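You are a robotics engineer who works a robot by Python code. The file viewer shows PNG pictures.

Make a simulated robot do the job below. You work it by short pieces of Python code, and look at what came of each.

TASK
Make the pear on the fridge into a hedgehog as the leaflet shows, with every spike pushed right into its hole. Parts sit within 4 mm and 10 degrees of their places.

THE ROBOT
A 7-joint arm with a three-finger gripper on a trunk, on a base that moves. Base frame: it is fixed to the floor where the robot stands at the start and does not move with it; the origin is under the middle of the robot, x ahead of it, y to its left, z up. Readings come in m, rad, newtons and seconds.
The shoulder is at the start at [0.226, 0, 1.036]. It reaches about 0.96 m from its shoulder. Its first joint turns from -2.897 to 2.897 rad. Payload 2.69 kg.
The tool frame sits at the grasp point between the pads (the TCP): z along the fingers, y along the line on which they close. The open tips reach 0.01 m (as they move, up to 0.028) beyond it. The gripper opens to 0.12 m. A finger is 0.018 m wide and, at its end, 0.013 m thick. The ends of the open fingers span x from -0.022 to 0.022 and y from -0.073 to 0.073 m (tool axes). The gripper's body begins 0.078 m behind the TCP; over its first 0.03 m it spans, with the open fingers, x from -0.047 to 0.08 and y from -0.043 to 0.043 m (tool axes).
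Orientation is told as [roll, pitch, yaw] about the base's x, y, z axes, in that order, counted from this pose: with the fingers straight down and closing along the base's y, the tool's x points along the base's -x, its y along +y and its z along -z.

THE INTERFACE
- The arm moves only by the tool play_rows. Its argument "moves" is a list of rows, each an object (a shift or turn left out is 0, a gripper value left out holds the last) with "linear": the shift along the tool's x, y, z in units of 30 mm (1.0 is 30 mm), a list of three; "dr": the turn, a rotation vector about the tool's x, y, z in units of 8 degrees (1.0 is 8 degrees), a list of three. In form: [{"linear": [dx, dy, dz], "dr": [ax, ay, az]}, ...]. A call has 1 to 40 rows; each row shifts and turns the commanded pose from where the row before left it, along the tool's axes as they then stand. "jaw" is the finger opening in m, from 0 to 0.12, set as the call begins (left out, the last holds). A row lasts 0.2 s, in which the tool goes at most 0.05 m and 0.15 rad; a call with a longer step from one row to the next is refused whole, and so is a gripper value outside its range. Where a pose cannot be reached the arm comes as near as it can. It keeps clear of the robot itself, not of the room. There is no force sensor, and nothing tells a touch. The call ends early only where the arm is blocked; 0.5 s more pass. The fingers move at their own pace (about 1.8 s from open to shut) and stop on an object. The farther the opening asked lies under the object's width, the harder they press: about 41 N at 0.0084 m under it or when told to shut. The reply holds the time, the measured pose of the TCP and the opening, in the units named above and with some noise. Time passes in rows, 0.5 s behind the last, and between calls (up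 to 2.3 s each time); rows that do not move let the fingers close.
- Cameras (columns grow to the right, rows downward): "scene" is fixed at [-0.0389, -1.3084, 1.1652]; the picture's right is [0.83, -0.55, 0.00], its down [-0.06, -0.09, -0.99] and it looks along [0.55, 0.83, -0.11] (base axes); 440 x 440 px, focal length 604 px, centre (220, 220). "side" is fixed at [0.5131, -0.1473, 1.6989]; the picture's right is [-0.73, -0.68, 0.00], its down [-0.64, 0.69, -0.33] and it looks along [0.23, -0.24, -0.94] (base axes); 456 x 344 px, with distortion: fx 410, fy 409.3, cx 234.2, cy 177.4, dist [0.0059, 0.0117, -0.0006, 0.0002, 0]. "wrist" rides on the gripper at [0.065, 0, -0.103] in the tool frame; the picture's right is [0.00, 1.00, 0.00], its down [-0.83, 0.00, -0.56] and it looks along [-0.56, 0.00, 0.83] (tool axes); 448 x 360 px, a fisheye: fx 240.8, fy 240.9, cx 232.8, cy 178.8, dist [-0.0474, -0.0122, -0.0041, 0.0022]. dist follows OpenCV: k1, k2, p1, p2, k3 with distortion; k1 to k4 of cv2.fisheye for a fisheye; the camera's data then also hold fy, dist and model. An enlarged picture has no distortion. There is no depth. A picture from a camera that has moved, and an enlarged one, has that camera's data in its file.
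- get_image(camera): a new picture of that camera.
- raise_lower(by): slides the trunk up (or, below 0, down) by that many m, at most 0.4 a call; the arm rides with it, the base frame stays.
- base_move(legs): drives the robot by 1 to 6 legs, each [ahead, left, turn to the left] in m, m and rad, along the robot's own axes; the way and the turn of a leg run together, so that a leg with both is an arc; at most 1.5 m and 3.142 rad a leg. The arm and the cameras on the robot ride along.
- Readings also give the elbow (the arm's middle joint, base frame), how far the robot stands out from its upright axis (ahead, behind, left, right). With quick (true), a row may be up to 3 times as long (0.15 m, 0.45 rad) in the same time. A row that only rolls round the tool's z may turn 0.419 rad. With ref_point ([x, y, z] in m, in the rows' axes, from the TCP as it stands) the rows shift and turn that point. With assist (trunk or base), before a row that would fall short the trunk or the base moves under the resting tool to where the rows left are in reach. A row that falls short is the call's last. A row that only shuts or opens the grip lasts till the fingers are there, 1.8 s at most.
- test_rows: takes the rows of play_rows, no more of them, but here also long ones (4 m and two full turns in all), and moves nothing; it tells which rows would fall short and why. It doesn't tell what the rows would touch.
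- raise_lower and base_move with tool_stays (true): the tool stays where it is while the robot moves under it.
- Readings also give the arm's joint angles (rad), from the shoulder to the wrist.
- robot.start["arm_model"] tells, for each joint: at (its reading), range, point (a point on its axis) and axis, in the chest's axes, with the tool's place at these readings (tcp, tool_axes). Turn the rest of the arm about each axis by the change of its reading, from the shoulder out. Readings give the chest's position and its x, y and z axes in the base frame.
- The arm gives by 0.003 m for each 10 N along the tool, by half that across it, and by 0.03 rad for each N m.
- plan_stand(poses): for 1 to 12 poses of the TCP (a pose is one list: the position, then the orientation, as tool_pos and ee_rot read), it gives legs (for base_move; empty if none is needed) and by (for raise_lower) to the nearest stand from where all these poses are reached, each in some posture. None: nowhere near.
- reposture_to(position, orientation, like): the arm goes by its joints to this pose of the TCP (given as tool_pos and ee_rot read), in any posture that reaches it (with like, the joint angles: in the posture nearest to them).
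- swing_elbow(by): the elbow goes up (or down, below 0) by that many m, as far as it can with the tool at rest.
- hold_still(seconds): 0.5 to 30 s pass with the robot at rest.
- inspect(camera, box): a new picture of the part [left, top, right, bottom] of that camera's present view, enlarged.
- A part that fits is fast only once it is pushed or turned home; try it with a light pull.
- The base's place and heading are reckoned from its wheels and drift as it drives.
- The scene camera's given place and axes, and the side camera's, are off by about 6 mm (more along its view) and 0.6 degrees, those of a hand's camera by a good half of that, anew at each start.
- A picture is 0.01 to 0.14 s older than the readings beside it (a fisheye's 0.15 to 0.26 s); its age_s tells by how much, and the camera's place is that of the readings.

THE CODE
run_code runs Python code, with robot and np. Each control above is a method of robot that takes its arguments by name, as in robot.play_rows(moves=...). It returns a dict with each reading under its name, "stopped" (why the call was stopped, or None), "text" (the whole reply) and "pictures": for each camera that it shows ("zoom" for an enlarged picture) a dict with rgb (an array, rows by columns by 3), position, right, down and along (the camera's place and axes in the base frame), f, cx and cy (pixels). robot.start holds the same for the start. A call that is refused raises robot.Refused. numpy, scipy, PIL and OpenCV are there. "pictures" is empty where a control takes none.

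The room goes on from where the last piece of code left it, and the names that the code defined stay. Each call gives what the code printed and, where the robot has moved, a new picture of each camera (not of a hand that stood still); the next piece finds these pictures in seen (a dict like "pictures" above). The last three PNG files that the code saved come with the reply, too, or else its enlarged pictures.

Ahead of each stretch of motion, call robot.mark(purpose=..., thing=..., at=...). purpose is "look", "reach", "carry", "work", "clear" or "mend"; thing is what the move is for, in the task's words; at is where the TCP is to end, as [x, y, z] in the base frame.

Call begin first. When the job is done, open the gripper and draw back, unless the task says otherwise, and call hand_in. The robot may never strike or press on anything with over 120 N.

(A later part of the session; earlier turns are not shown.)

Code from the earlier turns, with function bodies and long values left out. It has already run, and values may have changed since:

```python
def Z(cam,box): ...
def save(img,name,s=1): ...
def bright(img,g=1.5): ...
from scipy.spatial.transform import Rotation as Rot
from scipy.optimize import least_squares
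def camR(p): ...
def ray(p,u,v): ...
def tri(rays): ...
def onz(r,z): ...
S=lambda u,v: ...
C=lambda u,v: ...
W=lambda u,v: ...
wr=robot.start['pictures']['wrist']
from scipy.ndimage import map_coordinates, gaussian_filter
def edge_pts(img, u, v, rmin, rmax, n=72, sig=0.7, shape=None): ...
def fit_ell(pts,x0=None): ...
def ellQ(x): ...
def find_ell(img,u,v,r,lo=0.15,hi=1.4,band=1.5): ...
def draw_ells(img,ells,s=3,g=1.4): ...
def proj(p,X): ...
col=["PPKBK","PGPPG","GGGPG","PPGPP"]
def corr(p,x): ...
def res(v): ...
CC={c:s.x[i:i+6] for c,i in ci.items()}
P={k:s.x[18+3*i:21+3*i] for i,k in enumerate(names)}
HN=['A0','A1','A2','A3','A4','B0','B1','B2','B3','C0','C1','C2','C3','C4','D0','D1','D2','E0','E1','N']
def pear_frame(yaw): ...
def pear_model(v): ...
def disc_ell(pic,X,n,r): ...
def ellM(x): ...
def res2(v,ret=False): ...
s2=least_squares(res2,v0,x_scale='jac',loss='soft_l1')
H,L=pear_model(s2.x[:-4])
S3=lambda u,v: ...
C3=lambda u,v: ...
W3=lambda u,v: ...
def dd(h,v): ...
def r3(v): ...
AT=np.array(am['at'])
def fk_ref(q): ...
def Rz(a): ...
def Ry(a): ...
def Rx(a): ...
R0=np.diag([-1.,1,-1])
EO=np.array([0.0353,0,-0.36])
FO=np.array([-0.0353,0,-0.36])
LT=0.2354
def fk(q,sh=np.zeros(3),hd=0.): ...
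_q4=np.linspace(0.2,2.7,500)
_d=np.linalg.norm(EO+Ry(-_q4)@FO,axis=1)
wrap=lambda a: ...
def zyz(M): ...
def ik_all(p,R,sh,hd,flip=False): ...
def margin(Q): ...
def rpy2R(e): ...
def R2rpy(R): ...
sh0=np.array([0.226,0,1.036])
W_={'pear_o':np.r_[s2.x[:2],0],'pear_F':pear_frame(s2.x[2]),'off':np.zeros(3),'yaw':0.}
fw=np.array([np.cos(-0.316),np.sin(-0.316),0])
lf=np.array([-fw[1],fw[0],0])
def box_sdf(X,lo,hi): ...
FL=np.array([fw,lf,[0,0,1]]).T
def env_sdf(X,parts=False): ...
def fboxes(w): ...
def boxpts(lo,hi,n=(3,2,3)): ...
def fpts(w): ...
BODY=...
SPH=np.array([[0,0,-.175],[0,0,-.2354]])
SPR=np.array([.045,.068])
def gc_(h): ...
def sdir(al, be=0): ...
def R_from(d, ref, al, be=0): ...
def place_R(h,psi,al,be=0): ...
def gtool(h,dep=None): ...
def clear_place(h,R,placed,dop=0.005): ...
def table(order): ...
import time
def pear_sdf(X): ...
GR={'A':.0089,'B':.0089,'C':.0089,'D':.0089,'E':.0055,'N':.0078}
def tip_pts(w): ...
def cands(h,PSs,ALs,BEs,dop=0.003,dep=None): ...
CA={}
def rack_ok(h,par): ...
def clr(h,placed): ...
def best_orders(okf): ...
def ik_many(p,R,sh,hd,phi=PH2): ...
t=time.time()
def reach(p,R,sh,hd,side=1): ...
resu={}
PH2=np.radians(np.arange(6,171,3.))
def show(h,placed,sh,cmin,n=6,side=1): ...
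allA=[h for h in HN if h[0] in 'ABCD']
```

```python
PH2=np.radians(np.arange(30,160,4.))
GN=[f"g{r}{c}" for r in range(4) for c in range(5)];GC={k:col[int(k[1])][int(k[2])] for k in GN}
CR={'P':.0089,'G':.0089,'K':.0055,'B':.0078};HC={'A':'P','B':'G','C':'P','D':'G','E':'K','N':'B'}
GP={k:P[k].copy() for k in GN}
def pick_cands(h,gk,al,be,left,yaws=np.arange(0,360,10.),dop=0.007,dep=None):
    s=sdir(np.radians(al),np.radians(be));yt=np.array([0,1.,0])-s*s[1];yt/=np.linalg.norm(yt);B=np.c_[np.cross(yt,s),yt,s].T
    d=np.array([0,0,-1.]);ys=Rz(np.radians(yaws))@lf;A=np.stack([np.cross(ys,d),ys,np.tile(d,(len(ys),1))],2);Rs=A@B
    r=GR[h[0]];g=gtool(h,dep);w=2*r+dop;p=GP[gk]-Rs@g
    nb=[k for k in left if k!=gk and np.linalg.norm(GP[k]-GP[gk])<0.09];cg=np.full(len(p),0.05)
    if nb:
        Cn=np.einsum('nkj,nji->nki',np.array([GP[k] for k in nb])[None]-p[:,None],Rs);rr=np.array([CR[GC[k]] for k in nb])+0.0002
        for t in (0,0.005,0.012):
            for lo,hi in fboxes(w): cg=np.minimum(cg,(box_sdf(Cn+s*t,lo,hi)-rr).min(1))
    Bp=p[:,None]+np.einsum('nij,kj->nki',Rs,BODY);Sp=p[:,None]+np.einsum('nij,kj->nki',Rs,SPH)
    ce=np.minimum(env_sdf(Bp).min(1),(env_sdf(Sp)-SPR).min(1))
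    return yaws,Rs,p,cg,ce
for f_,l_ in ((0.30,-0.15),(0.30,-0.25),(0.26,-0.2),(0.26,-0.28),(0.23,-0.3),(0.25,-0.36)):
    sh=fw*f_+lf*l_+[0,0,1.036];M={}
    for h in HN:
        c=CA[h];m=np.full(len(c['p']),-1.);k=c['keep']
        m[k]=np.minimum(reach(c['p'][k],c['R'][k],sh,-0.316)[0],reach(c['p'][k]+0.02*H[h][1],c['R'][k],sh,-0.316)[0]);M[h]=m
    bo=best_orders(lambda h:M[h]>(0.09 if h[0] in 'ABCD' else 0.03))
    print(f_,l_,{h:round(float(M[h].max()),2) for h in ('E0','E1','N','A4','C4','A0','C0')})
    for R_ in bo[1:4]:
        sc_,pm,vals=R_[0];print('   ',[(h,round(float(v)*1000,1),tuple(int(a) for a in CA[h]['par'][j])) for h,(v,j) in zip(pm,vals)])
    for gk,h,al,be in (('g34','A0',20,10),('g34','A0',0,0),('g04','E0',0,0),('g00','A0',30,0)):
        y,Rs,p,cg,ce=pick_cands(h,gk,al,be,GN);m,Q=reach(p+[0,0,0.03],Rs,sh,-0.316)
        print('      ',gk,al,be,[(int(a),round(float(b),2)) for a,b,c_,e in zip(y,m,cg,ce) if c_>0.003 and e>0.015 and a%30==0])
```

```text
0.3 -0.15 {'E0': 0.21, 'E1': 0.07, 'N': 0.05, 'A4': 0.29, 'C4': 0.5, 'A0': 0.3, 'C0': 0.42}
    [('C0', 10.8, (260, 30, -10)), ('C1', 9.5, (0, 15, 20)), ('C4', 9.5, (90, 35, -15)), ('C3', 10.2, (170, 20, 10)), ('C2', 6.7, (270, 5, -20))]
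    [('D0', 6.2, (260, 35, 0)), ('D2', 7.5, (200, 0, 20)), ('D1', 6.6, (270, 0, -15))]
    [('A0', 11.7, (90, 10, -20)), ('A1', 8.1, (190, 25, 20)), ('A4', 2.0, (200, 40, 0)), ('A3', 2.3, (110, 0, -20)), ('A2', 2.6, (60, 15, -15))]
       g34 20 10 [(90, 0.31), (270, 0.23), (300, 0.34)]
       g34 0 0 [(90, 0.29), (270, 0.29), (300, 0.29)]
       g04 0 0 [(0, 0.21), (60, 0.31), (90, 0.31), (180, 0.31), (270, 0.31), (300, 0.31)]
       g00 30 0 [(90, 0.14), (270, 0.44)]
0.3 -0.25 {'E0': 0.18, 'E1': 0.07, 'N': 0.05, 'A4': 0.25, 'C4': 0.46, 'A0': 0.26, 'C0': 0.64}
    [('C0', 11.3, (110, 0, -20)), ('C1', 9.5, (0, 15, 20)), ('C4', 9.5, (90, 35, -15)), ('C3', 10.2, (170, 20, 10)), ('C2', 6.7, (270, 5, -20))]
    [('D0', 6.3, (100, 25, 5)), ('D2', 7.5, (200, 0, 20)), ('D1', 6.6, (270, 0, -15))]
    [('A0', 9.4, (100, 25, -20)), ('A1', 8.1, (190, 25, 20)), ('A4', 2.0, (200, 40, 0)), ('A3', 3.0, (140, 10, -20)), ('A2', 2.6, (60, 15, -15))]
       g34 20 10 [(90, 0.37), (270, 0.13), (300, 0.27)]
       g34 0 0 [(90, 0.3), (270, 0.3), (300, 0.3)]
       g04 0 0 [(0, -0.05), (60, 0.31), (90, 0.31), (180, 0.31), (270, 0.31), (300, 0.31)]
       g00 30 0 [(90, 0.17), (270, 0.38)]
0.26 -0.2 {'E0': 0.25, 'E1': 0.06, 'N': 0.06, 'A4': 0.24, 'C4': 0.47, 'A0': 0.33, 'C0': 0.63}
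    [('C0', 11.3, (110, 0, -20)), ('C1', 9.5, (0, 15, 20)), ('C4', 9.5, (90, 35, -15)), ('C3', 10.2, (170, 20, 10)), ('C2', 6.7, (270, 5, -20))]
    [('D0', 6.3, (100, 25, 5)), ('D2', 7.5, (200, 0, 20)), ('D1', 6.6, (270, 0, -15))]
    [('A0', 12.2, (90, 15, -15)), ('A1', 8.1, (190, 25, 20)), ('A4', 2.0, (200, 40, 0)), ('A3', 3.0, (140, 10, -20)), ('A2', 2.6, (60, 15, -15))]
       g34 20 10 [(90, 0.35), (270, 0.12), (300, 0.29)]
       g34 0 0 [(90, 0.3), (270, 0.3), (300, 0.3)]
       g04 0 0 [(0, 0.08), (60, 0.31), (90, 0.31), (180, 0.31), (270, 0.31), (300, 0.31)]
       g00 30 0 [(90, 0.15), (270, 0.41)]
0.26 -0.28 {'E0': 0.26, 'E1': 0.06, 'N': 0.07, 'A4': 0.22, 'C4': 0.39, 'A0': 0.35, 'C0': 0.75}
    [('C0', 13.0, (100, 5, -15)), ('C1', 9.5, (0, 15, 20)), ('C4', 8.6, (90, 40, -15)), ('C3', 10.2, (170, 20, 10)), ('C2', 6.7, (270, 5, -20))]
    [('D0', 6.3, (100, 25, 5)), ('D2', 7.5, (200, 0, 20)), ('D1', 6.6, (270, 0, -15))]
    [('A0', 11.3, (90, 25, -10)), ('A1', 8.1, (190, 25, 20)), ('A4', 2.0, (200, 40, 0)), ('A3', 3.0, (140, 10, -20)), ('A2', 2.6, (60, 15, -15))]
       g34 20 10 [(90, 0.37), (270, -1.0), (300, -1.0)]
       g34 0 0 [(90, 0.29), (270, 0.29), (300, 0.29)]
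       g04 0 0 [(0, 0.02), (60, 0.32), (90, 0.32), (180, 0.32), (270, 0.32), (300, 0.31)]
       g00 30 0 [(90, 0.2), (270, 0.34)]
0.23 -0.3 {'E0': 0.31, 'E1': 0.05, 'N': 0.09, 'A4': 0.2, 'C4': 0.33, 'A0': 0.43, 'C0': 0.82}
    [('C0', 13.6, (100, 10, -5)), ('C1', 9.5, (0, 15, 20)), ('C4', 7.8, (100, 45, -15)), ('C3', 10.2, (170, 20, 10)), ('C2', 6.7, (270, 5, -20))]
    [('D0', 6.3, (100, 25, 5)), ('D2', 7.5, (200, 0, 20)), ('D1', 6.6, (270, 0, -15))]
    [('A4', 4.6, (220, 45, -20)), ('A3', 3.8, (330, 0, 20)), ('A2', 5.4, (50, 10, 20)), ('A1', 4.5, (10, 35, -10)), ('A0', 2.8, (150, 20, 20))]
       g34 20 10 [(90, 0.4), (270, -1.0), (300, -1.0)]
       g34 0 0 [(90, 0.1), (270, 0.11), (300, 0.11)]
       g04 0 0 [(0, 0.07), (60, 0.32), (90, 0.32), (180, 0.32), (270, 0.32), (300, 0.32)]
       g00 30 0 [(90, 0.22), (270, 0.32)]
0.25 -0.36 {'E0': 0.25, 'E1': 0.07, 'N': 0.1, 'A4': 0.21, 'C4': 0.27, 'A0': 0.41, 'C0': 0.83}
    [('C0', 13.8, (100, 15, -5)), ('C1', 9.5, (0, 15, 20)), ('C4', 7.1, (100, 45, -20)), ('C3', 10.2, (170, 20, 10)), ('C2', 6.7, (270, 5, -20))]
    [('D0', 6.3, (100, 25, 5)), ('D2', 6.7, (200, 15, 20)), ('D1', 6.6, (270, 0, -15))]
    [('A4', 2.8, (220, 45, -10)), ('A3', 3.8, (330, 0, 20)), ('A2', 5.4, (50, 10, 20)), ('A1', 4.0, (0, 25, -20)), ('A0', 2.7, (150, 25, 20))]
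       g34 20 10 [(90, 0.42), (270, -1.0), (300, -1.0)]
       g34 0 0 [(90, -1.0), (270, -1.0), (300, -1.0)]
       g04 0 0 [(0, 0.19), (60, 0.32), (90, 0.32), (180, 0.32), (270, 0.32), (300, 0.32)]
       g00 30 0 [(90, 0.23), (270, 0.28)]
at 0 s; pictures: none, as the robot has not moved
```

```python
def rv(R): return Rot.from_matrix(R).as_rotvec()
def ex(v): return Rot.from_rotvec(v).as_matrix()
def sm(s): s=np.clip(s,0,1);return s*s*(3-2*s)
def bez(c,n):
    from math import comb
    t=np.linspace(0,1,n)[:,None];k=len(c)-1
    return sum(comb(k,i)*t**i*(1-t)**(k-i)*np.array(c[i]) for i in range(k+1))
def swing_roll(Ra,Rb,hint=None):
    a=np.cross(Ra[:,2],Rb[:,2]);ang=np.arctan2(np.linalg.norm(a),Ra[:,2]@Rb[:,2]);a=a/max(np.linalg.norm(a),1e-9)*ang
    M=(ex(a)@Ra).T@Rb;roll=np.arctan2(M[1,0],M[0,0])
    if hint is not None: roll+=2*np.pi*np.round((hint-roll)/(2*np.pi))
    return a,roll
def rot_path(Ra,Rb,s,hint=None):
    a,roll=swing_roll(Ra,Rb,hint)
    return Rot.from_rotvec(s[:,None]*a).as_matrix()@Ra@Rz(s*roll)
def timed(Ps,Rs,vm,om=0.68,acc=0.45):
    ds=np.linalg.norm(np.diff(Ps,axis=0),axis=1);dth=np.linalg.norm(rv(np.swapaxes(Rs[:-1],1,2)@Rs[1:]),axis=1)
    dl=np.maximum(np.maximum(ds,dth*0.2),1e-9);vm=np.broadcast_to(vm,(len(Ps),));v=dl/np.maximum(np.maximum(ds/vm[1:],dth/om),1e-9)
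    v=np.r_[0,np.minimum(v[:-1],v[1:]),0]
    for i in range(len(dl)): v[i+1]=min(v[i+1],np.sqrt(v[i]**2+2*acc*dl[i]))
    for i in range(len(dl)-1,-1,-1): v[i]=min(v[i],np.sqrt(v[i+1]**2+2*acc*dl[i]))
    T_=np.r_[0,np.cumsum(2*dl/np.maximum(v[:-1]+v[1:],1e-6))];n=max(1,int(np.ceil(T_[-1]/0.2)))
    u=np.interp(np.linspace(0,T_[-1],n+1),T_,np.arange(len(Ps)));out=[]
    for x in u[1:]:
        i=min(int(x),len(Ps)-2);f=x-i
        out.append((Ps[i]*(1-f)+Ps[i+1]*f,Rs[i]@ex(f*rv(Rs[i].T@Rs[i+1]))))
    return out
def to_rows(p,R,poses):
    rows=[]
    for p2,R2 in poses:
        rows.append({'linear':[float(a) for a in R.T@(p2-p)/0.03],'dr':[float(a) for a in rv(R.T@R2)/np.radians(8)]});p,R=p2,R2
    return rows
def simple(pa,Ra,pb,Rb,hint=None,n=30):
    s=np.linspace(0,1,n+1)[1:];Rs=rot_path(Ra,Rb,s,hint);return [(pa+(pb-pa)*x,Rs[i]) for i,x in enumerate(s)]
p0=np.array([0.3518,-0.2897,1.1308]);shift=np.array([0.063,0.337,0])
def find(h,par):
    c=CA[h];i=np.where((c['par']==par).all(1))[0][0];return c['p'][i],c['R'][i]
sh=sh0-shift
for h,par in (('E1',(85,0,-5)),('E1',(305,0,0)),('N',(175,10,-5)),('N',(85,-10,-5)),('A4',(220,45,-20)),('A4',(200,40,0)),('C4',(90,35,-15)),('A1',(10,35,-10))):
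    p,R=find(h,par);m,Q=reach(p[None],R[None],sh,0)
    pm=np.array([0.66,-0.3,0.98])+shift
    a=simple(p0,R0,pm,R0,n=10)+simple(pm,R0,p+shift+0.02*H[h][1],R,hint=Q[0,6]-0.9,n=24)+simple(p+shift+0.02*H[h][1],R,p+shift,R,n=3)
    print(h,par,np.round(m,2),np.round(Q[0],2),robot.test_rows(moves=to_rows(p0,R0,a))['text'])
z=Z("wrist",[0,0,260,120]);save(bright(z['rgb'],1.2),'a.png',2.2)
```

```text
E1 (85, 0, -5) [0.08] [-0.03  2.08  2.19  1.15  0.83  1.93 -1.49] every row is in reach
E1 (305, 0, 0) [0.06] [0.12 2.1  2.44 1.06 0.7  1.95 1.06] every row is in reach
N (175, 10, -5) [0.08] [-0.08  2.05  1.88  1.75  1.48  1.93 -2.64] every row is in reach
N (85, -10, -5) [0.07] [-0.04  2.09  1.94  1.82  1.53  1.91 -1.12] every row is in reach
A4 (220, 45, -20) [0.06] [0.09 2.11 2.25 1.33 1.25 1.91 2.53] every row is in reach
A4 (200, 40, 0) [0.13] [-0.17  2.02  1.95  1.24  1.09  1.87  2.59] every row is in reach
C4 (90, 35, -15) [0.2] [-0.49  1.86  2.22  0.89 -0.    1.8  -2.24] every row is in reach
A1 (10, 35, -10) [0.07] [-0.42  2.08  1.81  2.48  2.21  1.94  0.79] every row is in reach
at 0 s; pictures: scene, wrist, side, a.png
```

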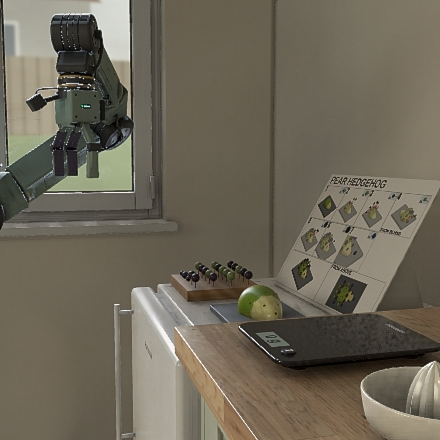

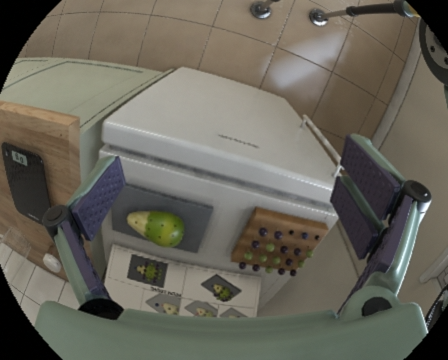

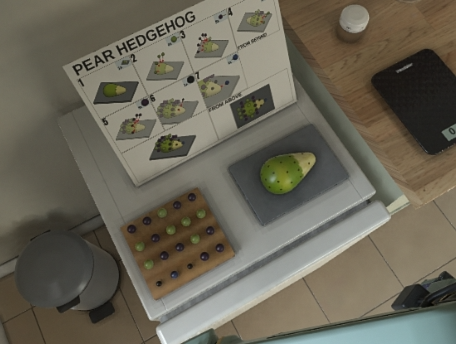

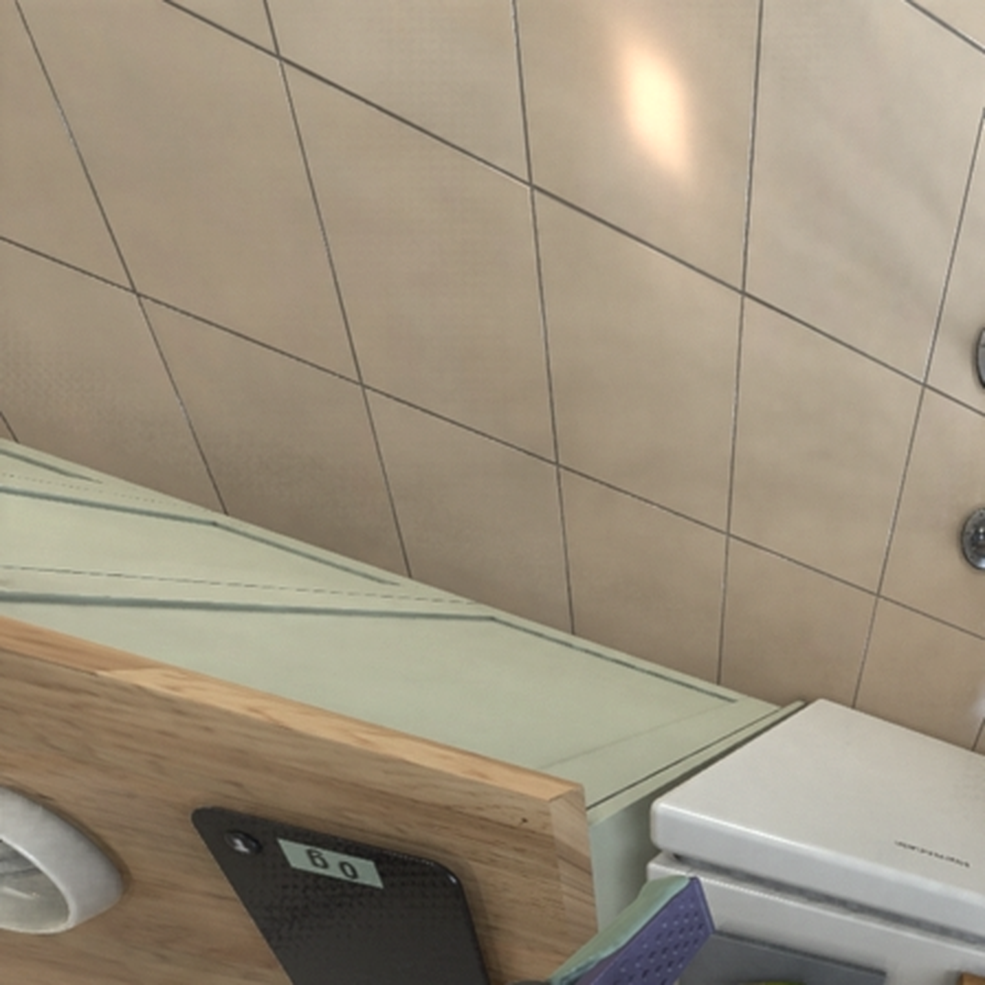

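```python
zs_board=Z("side",[215,110,365,230])
LOG=[]
def rd(r):
    d={k:(np.array(v) if isinstance(v,(list,tuple)) else v) for k,v in r.items() if k not in('pictures','text')};LOG.append(d);return d
robot.mark(purpose="reach",thing="spikes and pear on the fridge",at=[0.289,-0.627,1.131])
r=robot.base_move(legs=[[-0.063,-0.337,0.0]]);d=rd(r);print(r['text'])
for k,v in r['pictures'].items(): print(k,{a:b for a,b in v.items() if a!='rgb'})
```

```text
time: 3.3
tool_pos: [0.2899, -0.6354, 1.1308]
ee_rot: [-0.001, -0.002, -0.001]
gripper_width: 0.1199
joint angles: [-0.075, 2.084, 0.901, 1.969, 0.799, 1.883, 0.935]
elbow: [0.4676, -0.3517, 1.2326]
trunk travel left (down, up): [-0.613, 0.0]
robot x, y, heading: [-0.0626, -0.3486, -0.003]
stands out: [0.609, 0.306, 0.306, 0.371]
chest position: [0.0627, -0.3452, 1.0362]
chest axes: [[1.0, -0.0005, -0.0001], [0.0005, 1.0, -0.0003], [0.0001, 0.0003, 1.0]]
at 3 s; pictures: scene, wrist, side, 050_zoom.png
```

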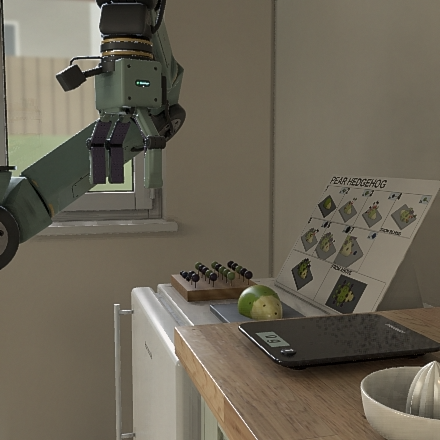

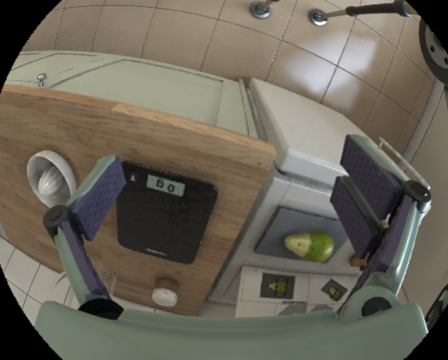

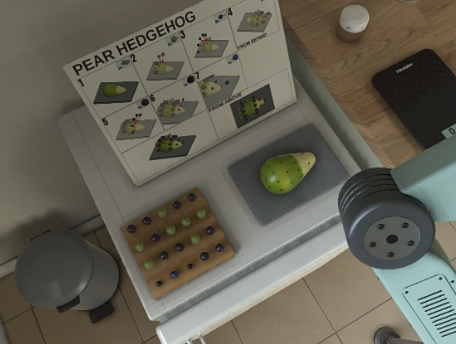

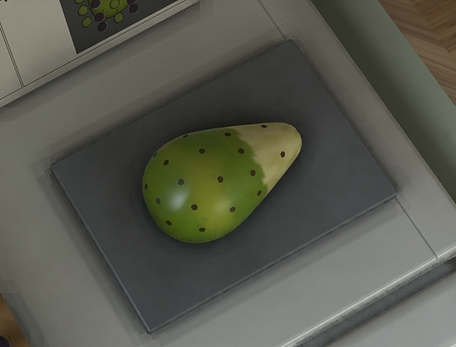

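```python
def tool_of(d): return np.array(d['tool_pos'],float),rpy2R(d['ee_rot'])
def mount_of(pic,d):
    p,R=tool_of(d);return R.T@(np.array(pic['position'])-p),R.T@camR(pic)
d0={k:v for k,v in robot.start.items() if k not in('pictures','text','arm_model')}
print(mount_of(wr,d0));print(mount_of(seen['wrist'],d))
def setpose(pic,pos,R):
    q=dict(pic);q['position']=pos;q['right'],q['down'],q['along']=R.T;return q
def zoom_at(cam,full,X,pad=6,minw=None):
    uv=proj(full,X);lo=uv.min(0)-pad;hi=uv.max(0)+pad;c=(lo+hi)/2;s_=max((hi-lo).max(),minw or 0)/2
    hh,ww=full['rgb'].shape[:2]
    box=[max(0,c[0]-s_),max(0,c[1]-s_),min(ww,c[0]+s_),min(hh,c[1]+s_)]
    return Z(cam,[float(round(b,1)) for b in box])
def M2x(c,M):
    w,V=np.linalg.eigh(M);return np.array([c[0],c[1],w[1],w[0],np.arctan2(V[1,1],V[0,1])])
def occluded(o,X,spheres=(),tool=None,w=None,mar=0.002):
    dv=X-o;Ln=np.linalg.norm(dv);dv=dv/Ln
    for c,r_ in spheres:
        t=(c-o)@dv
        if 0<t<Ln and np.linalg.norm(o+t*dv-c)<r_+mar*t/Ln: return True
    if tool is not None:
        ts=np.linspace(0.01,Ln,120);Y=(o+ts[:,None]*dv-tool[0])@tool[1]
        for lo,hi in fboxes(w):
            if (box_sdf(Y,lo,hi)<mar*ts/Ln+0.0005).any(): return True
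    return False
def fit_near(img,x,bands=(2.5,1.5,1.2),fixed=False):
    x=x.copy()
    for b in bands:
        pts,st=edge_pts(img,x[0],x[1],-b,b,shape=ellQ(x),n=60)
        if len(pts)<25: return None,9,0
        x,e=fit_ell(pts,x)
    dlt=pts-x[:2];q=np.sqrt(np.einsum('ni,ij,nj->n',dlt,ellQ(x),dlt));rs=np.abs(q-1)*np.linalg.norm(dlt,axis=1)/q
    return x,e,(rs<0.5).sum()/60
def meas_holes(pic,hs,search=25,Hh=None):
    # pic: zoom picture with best-known pose
    Hh=Hh or H;img=pic['rgb'];o=np.array(pic['position']);hh,ww=img.shape[:2];pr={}
    for h in hs:
        v=o-Hh[h][0];v/=np.linalg.norm(v)
        if v@Hh[h][1]<0.3: continue
        c,M=disc_ell(pic,*Hh[h],0.00232)
        x=M2x(c,M)
        if min(c)>x[2]+3 and c[0]<ww-x[2]-3 and c[1]<hh-x[2]-3: pr[h]=x
    if not pr: return {}
    f=img[...,1].astype(float)+0.3*img[...,0]-1.3*img[...,2];rm=np.mean([x[3] for x in pr.values()])
    a=gaussian_filter(f,0.45*rm);b=gaussian_filter(f,1.6*rm);resp=np.clip((b-a)/(np.abs(b)+15),-0.2,0.5)
    g=np.arange(-search,search+.1,0.5);DX,DY=np.meshgrid(g,g);sc_=sum(map_coordinates(resp,[x[1]+DY-.5,x[0]+DX-.5],order=1,mode='constant') for x in pr.values())
    j=np.argmax(sc_);off=np.array([DX.ravel()[j],DY.ravel()[j]]);out={}
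    g=np.arange(-0.6*rm,0.6*rm,0.25);DX,DY=np.meshgrid(g,g)
    for h,x in pr.items():
        x0=x.copy();x0[:2]+=off
        s_=map_coordinates(resp,[x0[1]+DY-.5,x0[0]+DX-.5],order=1,mode='nearest');j=np.argmax(s_)
        best=None
        for dxy in (np.zeros(2),np.array([DX.ravel()[j],DY.ravel()[j]])):
            x1=x0.copy();x1[:2]+=dxy;y,e,fr=fit_near(img,x1,bands=(max(2,0.3*rm),1.5,1.2))
            if y is None: continue
            if np.abs(ellM(y)-ellM(x)).max()<0.6+0.1*x[2] and fr>0.7 and (best is None or fr>best[1]): best=(y,fr)
        if best: out[h]=best[0]
    return out
VIEWS=[]
wr1=seen['wrist'];mc=CC['w']
z=zoom_at('wrist',corr(wr1,mc),np.array([H[h][0] for h in HN]),pad=10,minw=75)
E=meas_holes(corr(z,mc),HN,search=40);print(z['f'],E.keys())
for h,x in E.items(): print(h,x,x[:2]-proj(corr(z,mc),H[h][0])[0])
save(draw_ells(z['rgb'],E),'a.png');zw1=z;Ew1=E;d1=d
zc_grip=Z("scene",[50,50,195,195]);save(bright(zc_grip['rgb']),'b.png',2.8)
```

```text
(array([ 0.0649,  0.0019, -0.1048]), array([[ 0.0051, -0.8326, -0.5538],
       [ 1.    ,  0.0036,  0.0037],
       [-0.0011, -0.5538,  0.8326]]))
(array([ 0.0643, -0.0003, -0.1041]), array([[ 0.0052, -0.8333, -0.5529],
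       [ 1.    ,  0.0041,  0.0033],
       [-0.0004, -0.5529,  0.8333]]))
1071.9 dict_keys(['A0', 'A1', 'A2', 'B0', 'B1', 'B2', 'C0', 'C1', 'E0', 'N'])
A0 [195.9169 141.8792   5.425    4.5113   0.7892] [-14.5213  -0.3476]
A1 [191.1694 181.4127   5.1828   4.9749  -2.9103] [-14.6804  -0.5729]
A2 [175.8313 213.4292   5.2338   3.6373  -3.0125] [-14.2148  -0.696 ]
B0 [255.1642 162.9687   5.2158   4.1447   1.2719] [-15.1336  -0.7025]
B1 [242.9826 216.6302   4.9982   3.5901   2.2957] [-14.7045  -0.9665]
B2 [215.0288 249.0787   4.8837   1.7931   3.0178] [-14.1441  -1.2096]
C0 [296.6595 160.2245   5.1429   2.4861   1.2085] [-15.2471  -0.9002]
C1 [293.1596 205.1586   4.8086   2.7931   1.8829] [-15.2699  -1.1267]
E0 [120.7691 154.8003   5.1673   4.8552  -2.407 ] [-14.2065  -0.1988]
N [ 58.677  146.4556   4.9582   3.3964   1.1077] [-13.6966  -0.0107]
at 3 s; pictures: a.png, b.png
```

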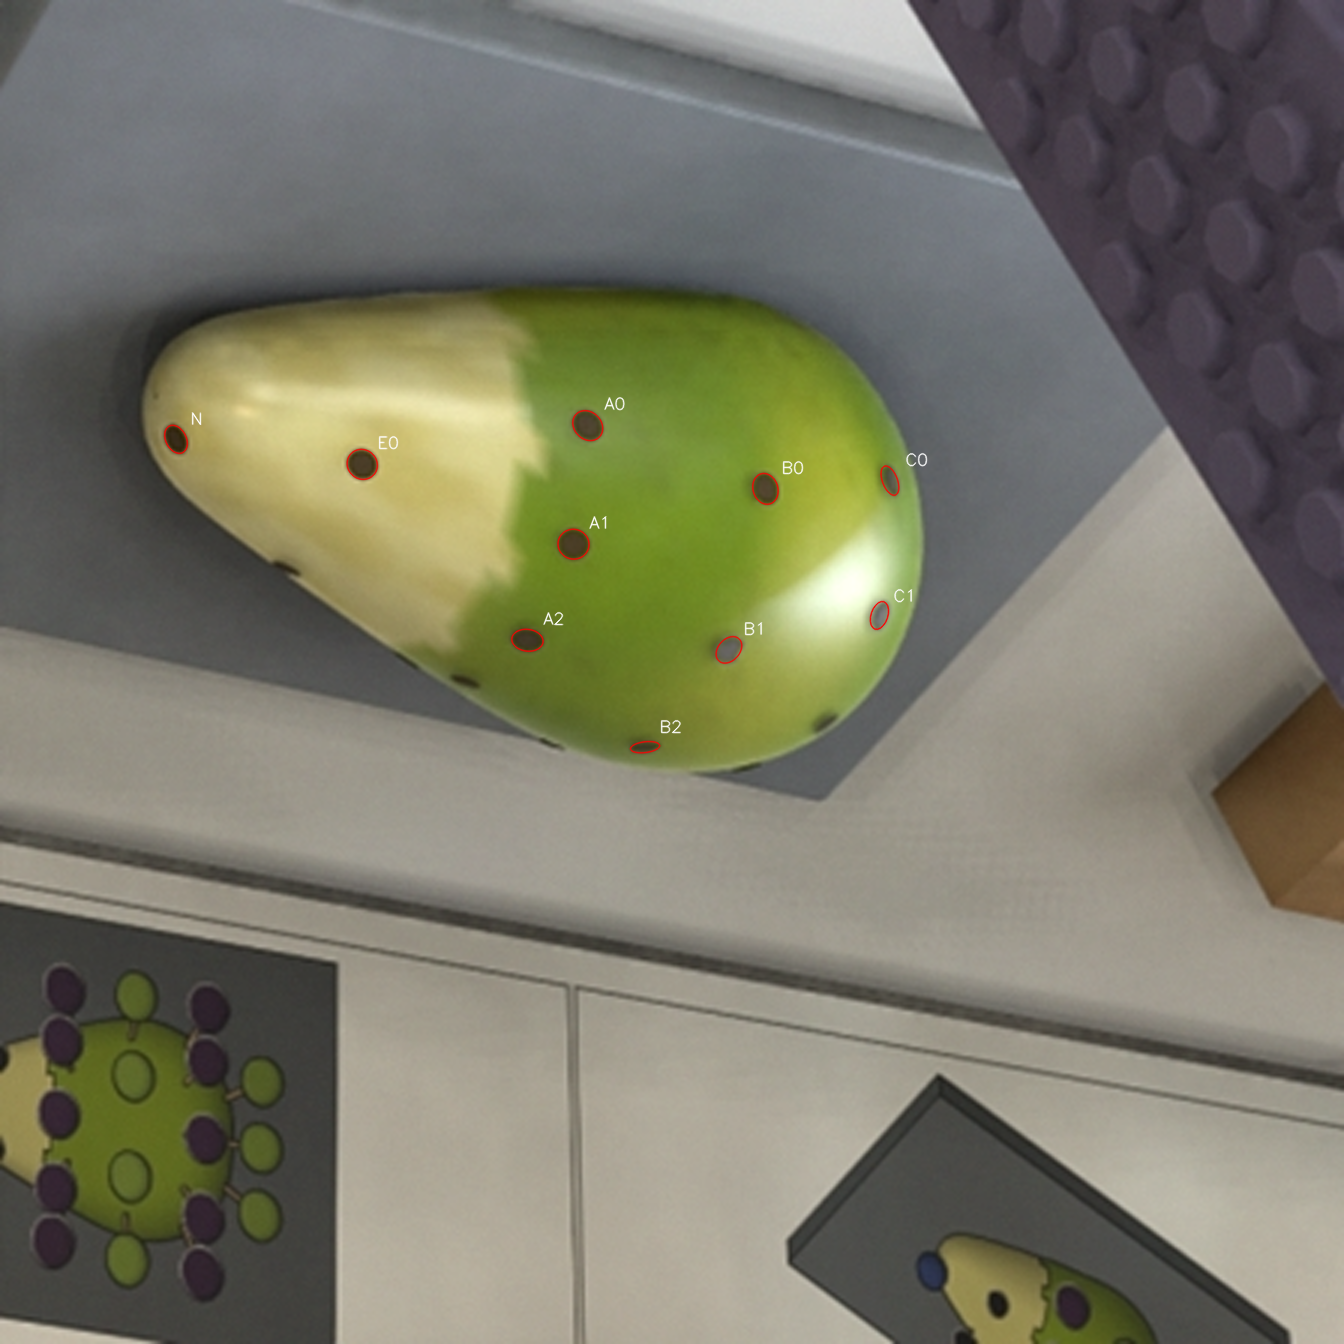

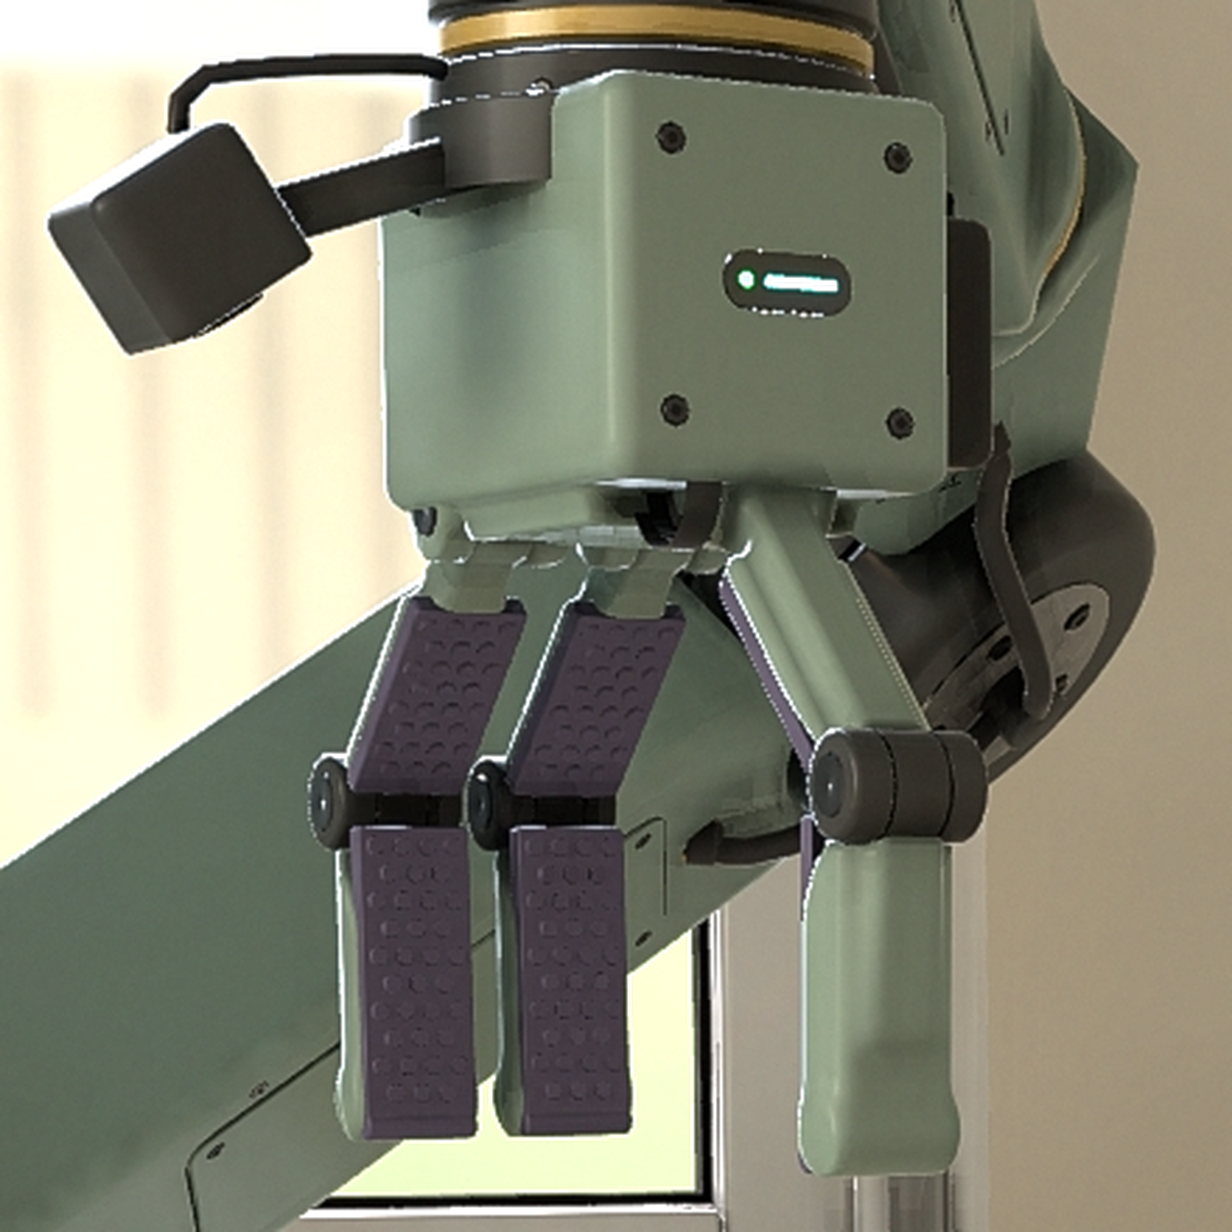

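```python
SH=np.array([0.1633,-0.3456,1.036]);HD=0.0
# provisional offset of the scene in the odometry frame
zz=corr(zw1,mc)
f_=least_squares(lambda t:np.concatenate([proj(zz,H[h][0]+np.r_[t,0])[0]-x[:2] for h,x in Ew1.items()]),[0,0]);print(f_.x,np.std(f_.fun))
off=np.r_[f_.x,0];H0={h:(H[h][0].copy(),H[h][1].copy()) for h in HN};GP0={k:P[k].copy() for k in GN}
W_['off']=off;W_['pear_o']=np.r_[s2.x[:2],0]+off
H={h:(H0[h][0]+off,H0[h][1]) for h in HN};GP={k:GP0[k]+off for k in GN}
for h in HN: CA[h]['p']=CA[h]['p']+off
def place_opts(h,placed,nmax=500):
    c=CA[h];cl=clr(h,placed)*1000;k=np.where((c['ce']>0.012)&(c['cr']>0.0012)&(cl>0.5))[0]
    al,be=c['par'][k,1],np.abs(c['par'][k,2]);x=cl[k]
    q=0.9*np.maximum(0,3.5-x)+0.25*np.maximum(0,6-x)+0.02*be+0.04*np.maximum(0,be-10)+0.03*np.maximum(0,al-25)+0.04*np.maximum(0,10-al)+40*np.maximum(0,0.025-c['ce'][k])+500*np.maximum(0,0.003-c['cr'][k])
    o=np.argsort(q)[:2500];k,q=k[o],q[o]
    m,Q=reach(c['p'][k],c['R'][k],SH,HD);m2,_=reach(c['p'][k]+0.018*H[h][1],c['R'][k],SH,HD);m=np.minimum(m,m2)
    q=q+np.where(m<0.035,99,4*np.maximum(0,0.2-m))+1.0*np.maximum(0,np.abs(Q[:,6])-2.5)
    o=np.argsort(q)[:nmax];o=o[q[o]<q[o[0]]+1.0]
    return [dict(h=h,par=tuple(float(a) for a in c['par'][k[j]]),p=c['p'][k[j]],R=c['R'][k[j]],Q=Q[j],m=m[j],cl=cl[k[j]],ce=c['ce'][k[j]],q=q[j]) for j in o]
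_pc={}
def pick_opts(h,gk,al,be,left):
    nb=frozenset(k for k in left if np.linalg.norm(GP[k]-GP[gk])<0.06);key=(gk,al,be,nb)
    if key not in _pc:
        if (gk,al,be) not in _pc:
            y,Rs,p,cg,ce=pick_cands(h,gk,al,be,[]);m,Q=reach(p,Rs,SH,HD);m=np.minimum(m,reach(p+[0,0,0.05],Rs,SH,HD)[0])
            cgs={k:pick_cands(h,gk,al,be,[k])[3] for k in GN if k!=gk and np.linalg.norm(GP[k]-GP[gk])<0.06}
            _pc[gk,al,be]=(y,Rs,p,ce,m,Q,cgs)
        y,Rs,p,ce,m,Q,cgs=_pc[gk,al,be];cg=np.min([np.full(len(y),0.05)]+[cgs[k] for k in nb if k in cgs],0)
        ok=np.where((cg>0.003)&(ce>0.02)&(m>0.08))[0]
        _pc[key]=(y[ok],Rs[ok],p[ok],Q[ok],3*np.maximum(0,0.2-m[ok])+150*np.maximum(0,0.005-cg[ok]),cg[ok],m[ok])
    return _pc[key]
WQ=np.array([1,1,0.6,1,0.7,1,0.8])
def jd(Qa,Qb): return np.linalg.norm((Qa-Qb)*WQ,axis=-1)
def plan_next(h,placed,left,Qnow,nbest=1,opts=None):
    opts=opts or place_opts(h,placed);out=[];groups={}
    for o in opts: groups.setdefault(o['par'][1:],[]).append(o)
    keys=sorted(groups,key=lambda k:min(o['q'] for o in groups[k]))[:14]
    for al,be in keys:
        os_=groups[al,be];Qp=np.array([o['Q'] for o in os_]);qq=np.array([o['q'] for o in os_])
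        for gk in left:
            if GC[gk]!=HC[h[0]]: continue
            y,Rs,p,Q,pen,cg,m=pick_opts(h,gk,al,be,left)
            if len(y)==0: continue
            Cc=0.5*(jd(Q,Qnow)[:,None]+jd(Q[:,None],Qp[None]))+pen[:,None]+qq[None]
            i,j=np.unravel_index(Cc.argmin(),Cc.shape)
            out.append((Cc[i,j],dict(g=gk,yaw=y[i],R=Rs[i],p=p[i],Q=Q[i],cg=cg[i],m=m[i]),os_[j]))
    out.sort(key=lambda a:a[0]);return out[:nbest]
def fmt(c,pk,pl): return '%s<-%s cost %.2f par %s cl %.1f ce %.0f m %.2f q7 %.2f | yaw %d cg %.1f m %.2f q7 %.2f'%(pl['h'],pk['g'],c,pl['par'],pl['cl'],pl['ce']*1000,pl['m'],pl['Q'][6],pk['yaw'],pk['cg']*1000,pk['m'],pk['Q'][6])
t=time.time();left=list(GN);placed=[];Qn=AT.copy()
for h in ['B1','B0','B2','B3','C4','C0','C3','C1','C2','D2','D0','D1']:
    c,pk,pl=plan_next(h,placed,left,Qn)[0];print(fmt(c,pk,pl),round(time.time()-t));left.remove(pk['g']);placed.append(h);Qn=pl['Q']
```

```text
[-0.0004 -0.0068] 0.439322263874965
B1<-g20 cost 0.90 par (60.0, 20.0, 0.0) cl 13.1 ce 97 m 0.28 q7 0.89 | yaw 90 cg 4.7 m 0.22 q7 1.09 4
B0<-g11 cost 1.18 par (160.0, 30.0, 0.0) cl 10.0 ce 122 m 0.21 q7 -0.74 | yaw 90 cg 4.9 m 0.20 q7 1.03 6
B2<-g21 cost 1.22 par (50.0, 10.0, -5.0) cl 6.5 ce 66 m 0.17 q7 -1.32 | yaw 260 cg 4.6 m 0.32 q7 -1.50 7
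B3<-g22 cost 1.66 par (130.0, 30.0, -5.0) cl 6.3 ce 34 m 0.14 q7 -2.65 | yaw 270 cg 4.6 m 0.30 q7 -1.33 7
C4<-g30 cost 1.89 par (105.0, 40.0, -5.0) cl 6.8 ce 26 m 0.20 q7 -2.55 | yaw 260 cg 8.4 m 0.22 q7 -1.09 12
C0<-g00 cost 1.39 par (260.0, 25.0, 0.0) cl 6.2 ce 36 m 0.44 q7 -0.95 | yaw 270 cg 5.5 m 0.32 q7 -1.67 17
C3<-g31 cost 1.49 par (185.0, 25.0, 0.0) cl 6.0 ce 84 m 0.22 q7 1.85 | yaw 90 cg 8.7 m 0.21 q7 1.17 19
C1<-g33 cost 1.30 par (245.0, 25.0, 0.0) cl 5.7 ce 105 m 0.51 q7 -0.68 | yaw 90 cg 5.4 m 0.26 q7 1.33 21
C2<-g10 cost 1.16 par (270.0, 0.0, -10.0) cl 5.1 ce 99 m 0.44 q7 -0.41 | yaw 200 cg 15.9 m 0.32 q7 -0.59 22
D2<-g32 cost 1.41 par (205.0, 25.0, 10.0) cl 6.6 ce 48 m 0.19 q7 1.59 | yaw 130 cg 20.9 m 0.19 q7 0.59 23
D0<-g14 cost 1.39 par (105.0, 10.0, -10.0) cl 6.4 ce 29 m 0.54 q7 2.01 | yaw 50 cg 6.5 m 0.26 q7 2.17 23
D1<-g24 cost 2.16 par (265.0, 10.0, -10.0) cl 4.3 ce 29 m 0.27 q7 0.42 | yaw 60 cg 4.8 m 0.25 q7 2.05 24
at 3 s; pictures: none, as the robot has not moved
```

```python
CMD=[np.array([0.2893,-0.6353,1.1308]),R0.copy()];JAW=[0.12];LAST={}
def play(poses,jaw=None,quiet=False,test=True):
    rows=to_rows(CMD[0],CMD[1],poses);assert len(rows)<=40,len(rows)
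    if test:
        tx=robot.test_rows(moves=rows)['text']
        if 'every row is in reach' not in tx: raise RuntimeError(tx)
    r=robot.play_rows(moves=rows,**({} if jaw is None else {'jaw':float(jaw)}))
    CMD[0],CMD[1]=poses[-1][0].copy(),poses[-1][1].copy()
    if jaw is not None: JAW[0]=jaw
    d=rd(r);d['cmd']=(CMD[0].copy(),CMD[1].copy());p,R=tool_of(d);LAST['d']=d;LAST['r']=r
    if r['stopped'] or not quiet:
        print('t %.1f rows %d stop %s err(mm) %s rot(mrad) %s w %.1f q %s chest %s'%(d['time'],len(rows),r['stopped'],np.round((p-CMD[0])*1000,1),np.round(rv(R@CMD[1].T)*1000,1),d['gripper_width']*1000,np.round(d['joint angles'],2),d['chest position']))
    if r['stopped']: print(r['text'])
    return r
left=list(GN);placed=[]
c,pk,pl=plan_next('B1',placed,left,AT)[0];print(fmt(c,pk,pl))
pre=pk['p']+[0,0,0.045]
ctrl=[CMD[0],CMD[0]+[0.12,0.09,-0.03],pre+[-0.09,-0.09,0.06],pre]
Ps=bez(ctrl,301);Rs=rot_path(CMD[1],pk['R'],np.linspace(0,1,301),hint=pk['Q'][6]-AT[6])
print(swing_roll(CMD[1],pk['R'],hint=pk['Q'][6]-AT[6]),Ps[170])
FIRST=(Ps,Rs)
print(robot.test_rows(moves=to_rows(*CMD,timed(Ps,Rs,0.2)))['text'],len(timed(Ps,Rs,0.2)))
for i in (120,150,180,210):
    cam=Ps[i]+Rs[i]@[0.065,0,-0.103];print(i,Ps[i],cam,np.round(Rs[i].T@(H['B1'][0]-Ps[i]),3))
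```

```text
B1<-g20 cost 0.90 par (60.0, 20.0, 0.0) cl 13.1 ce 97 m 0.28 q7 0.89 | yaw 90 cg 4.7 m 0.22 q7 1.09
(array([ 0.3318, -0.1085,  0.    ]), np.float64(-1.2547963267948967)) [ 0.5365 -0.422   1.0523]
every row is in reach 17
120 [ 0.46   -0.4919  1.0799] [ 0.3987 -0.5364  1.1753] [-0.159 -0.049  0.17 ]
150 [ 0.5062 -0.45    1.0636] [ 0.4482 -0.5044  1.1559] [-0.088 -0.076  0.147]
180 [ 0.5514 -0.4081  1.0465] [ 0.4977 -0.4717  1.1354] [-0.015 -0.087  0.12 ]
210 [ 0.5947 -0.3674  1.0286] [ 0.546  -0.4394  1.114 ] [ 0.053 -0.08   0.089]
at 3 s; pictures: scene, wrist, side
```

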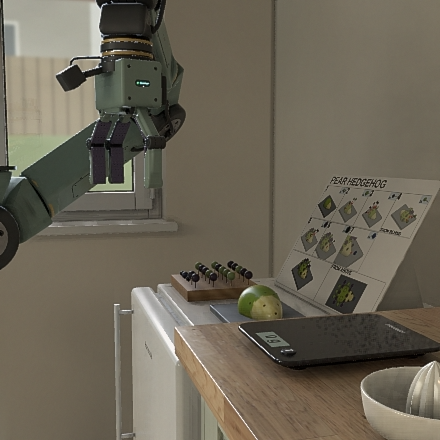

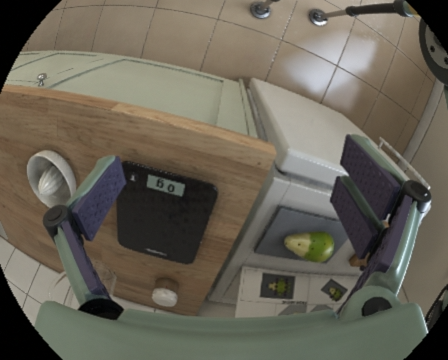

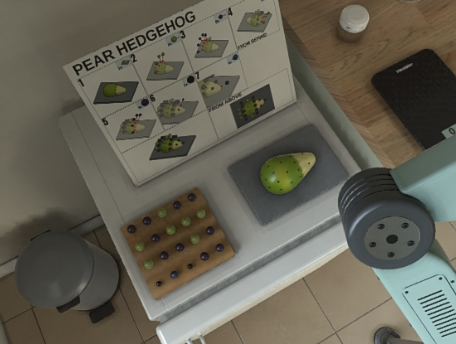

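```python
robot.mark(purpose="reach",thing="green grape spike",at=[float(a) for a in pk['p']])
r=play(timed(Ps[:171],Rs[:171],0.2),jaw=0.025)
print(mount_of(r['pictures']['wrist'],LAST['d']),r['pictures']['wrist']['age_s']);print(LAST['d'])
```

```text
t 5.8 rows 11 stop None err(mm) [-0.   0.2 -0.1] rot(mrad) [2.8 2.3 3.3] w 25.1 q [-0.8   1.98  1.13  1.98  1.12  1.95  1.12] chest [ 0.0635 -0.346   1.0363]
Traceback (most recent call last):
  File "code25", line 4, in <module>
    print(mount_of(r['pictures']['wrist'],LAST['d']),r['pictures']['wrist']['age_s']);print(LAST['d'])
                   ~~~~~~~~~~~~~^^^^^^^^^
KeyError: 'wrist'
at 6 s; pictures: scene, wrist, side
```

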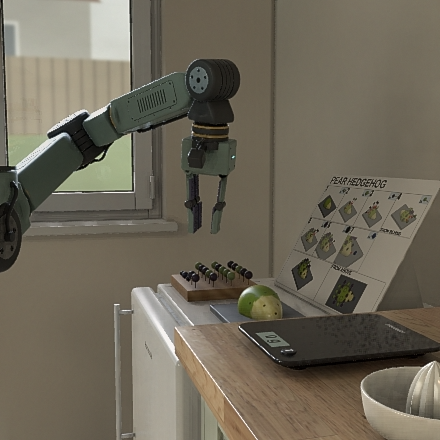

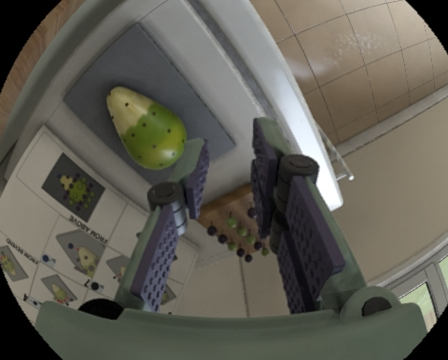

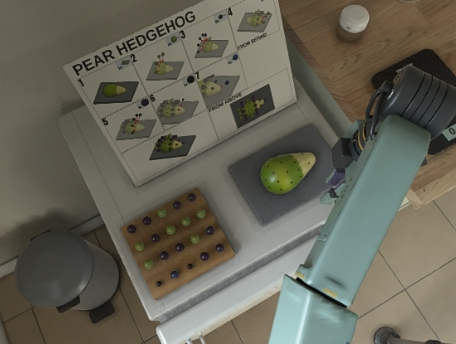

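```python
d2=LAST['d'];wr2=seen['wrist'];print(mount_of(wr2,d2),wr2['age_s']);print(d2)
p_,R_=tool_of(d2);print('fk',fk(d2['joint angles'],SH)[0],rv(fk(d2['joint angles'],SH)[1]@R_.T))
z=zoom_at('wrist',corr(wr2,mc),np.array([H[h][0] for h in HN]),pad=10,minw=75)
E=meas_holes(corr(z,mc),HN,search=40);print(z['f'],z['age_s'],z['position'],wr2['position'])
for h,x in E.items(): print(h,x,x[:2]-proj(corr(z,mc),H[h][0])[0])
save(draw_ells(z['rgb'],E),'a.png');zw2=z;Ew2=E
zc_f=Z("scene",[168,168,242,242]);save(bright(zc_f['rgb']),'b.png',2.8)
zw_f=Z("wrist",[170,105,300,235]);save(bright(zw_f['rgb']),'c.png',2.8)
```

```text
(array([ 0.0649, -0.0011, -0.1032]), array([[ 0.0033, -0.8312, -0.556 ],
       [ 1.    ,  0.0026,  0.002 ],
       [-0.0002, -0.556 ,  0.8312]])) 0.246
{'stopped': None, 'time': 5.8, 'tool_pos': array([ 0.5365, -0.4218,  1.0522]), 'ee_rot': array([ 0.107, -0.169,  0.705]), 'gripper_width': 0.0251, 'joint angles': array([-0.803,  1.976,  1.126,  1.984,  1.121,  1.948,  1.124]), 'elbow': array([ 0.4093, -0.1363,  1.1935]), "joints allow a turn about the tool's z of": array([ 1.92 , -4.189]), 'trunk travel left (down, up)': array([-0.613,  0.   ]), 'robot x, y, heading': array([-0.0627, -0.3489, -0.003 ]), 'stands out': array([0.641, 0.306, 0.306, 0.306]), 'chest position': array([ 0.0635, -0.346 ,  1.0363]), 'chest axes': array([[ 1.    , -0.0006,  0.    ],
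       [ 0.0006,  1.    ,  0.0001],
       [ 0.    , -0.0001,  1.    ]]), 'cmd': (array([ 0.5365, -0.422 ,  1.0523]), array([[-0.7525, -0.6558,  0.0611],
       [-0.6368,  0.7481,  0.1868],
       [-0.1682,  0.1017, -0.9805]]))}
fk [ 0.5368 -0.4207  1.053 ] [ 0.0016 -0.0008  0.0022]
819.8 0.246 [ 0.4825 -0.4837  1.1423] [ 0.4825 -0.4837  1.1423]
A0 [288.9786 206.1668   8.0626   6.1411  -2.4156] [-0.245  21.2319]
A1 [252.3766 246.2574   8.456    7.5724  -2.3922] [ 1.1417 19.9268]
A2 [207.8667 282.5734   8.5176   6.3494  -2.391 ] [ 3.2169 19.0071]
A3 [173.1868 301.5455   7.9014   3.6805   0.8169] [ 6.1723 18.4663]
B0 [351.4822 274.3024   7.2779   5.907    1.3314] [-1.8988 17.2418]
B1 [298.2195 329.6585   7.4862   6.3307  -3.4632] [ 0.8197 16.1264]
B2 [240.1946 366.13     6.9058   4.0507  -2.7853] [ 3.0221 15.153 ]
C0 [403.8974 313.6362   6.4697   3.2135   1.6969] [-2.2975 14.6812]
C1 [369.7624 357.2962   6.7127   5.3021   2.3632] [-1.5141 13.268 ]
C2 [324.2888 393.8831   7.2465   4.384    3.032 ] [ 0.8572 12.4538]
E0 [167.2894 148.834    9.5506   7.7589  -2.5717] [ 2.002  15.8766]
E1 [ 98.7721 201.0362   9.6674   3.278    1.1562] [-2.8609 20.6863]
N [72.5678 91.0032  9.5299  6.9691  1.9596] [ 1.2364 17.0389]
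at 6 s; pictures: a.png, b.png, c.png
```

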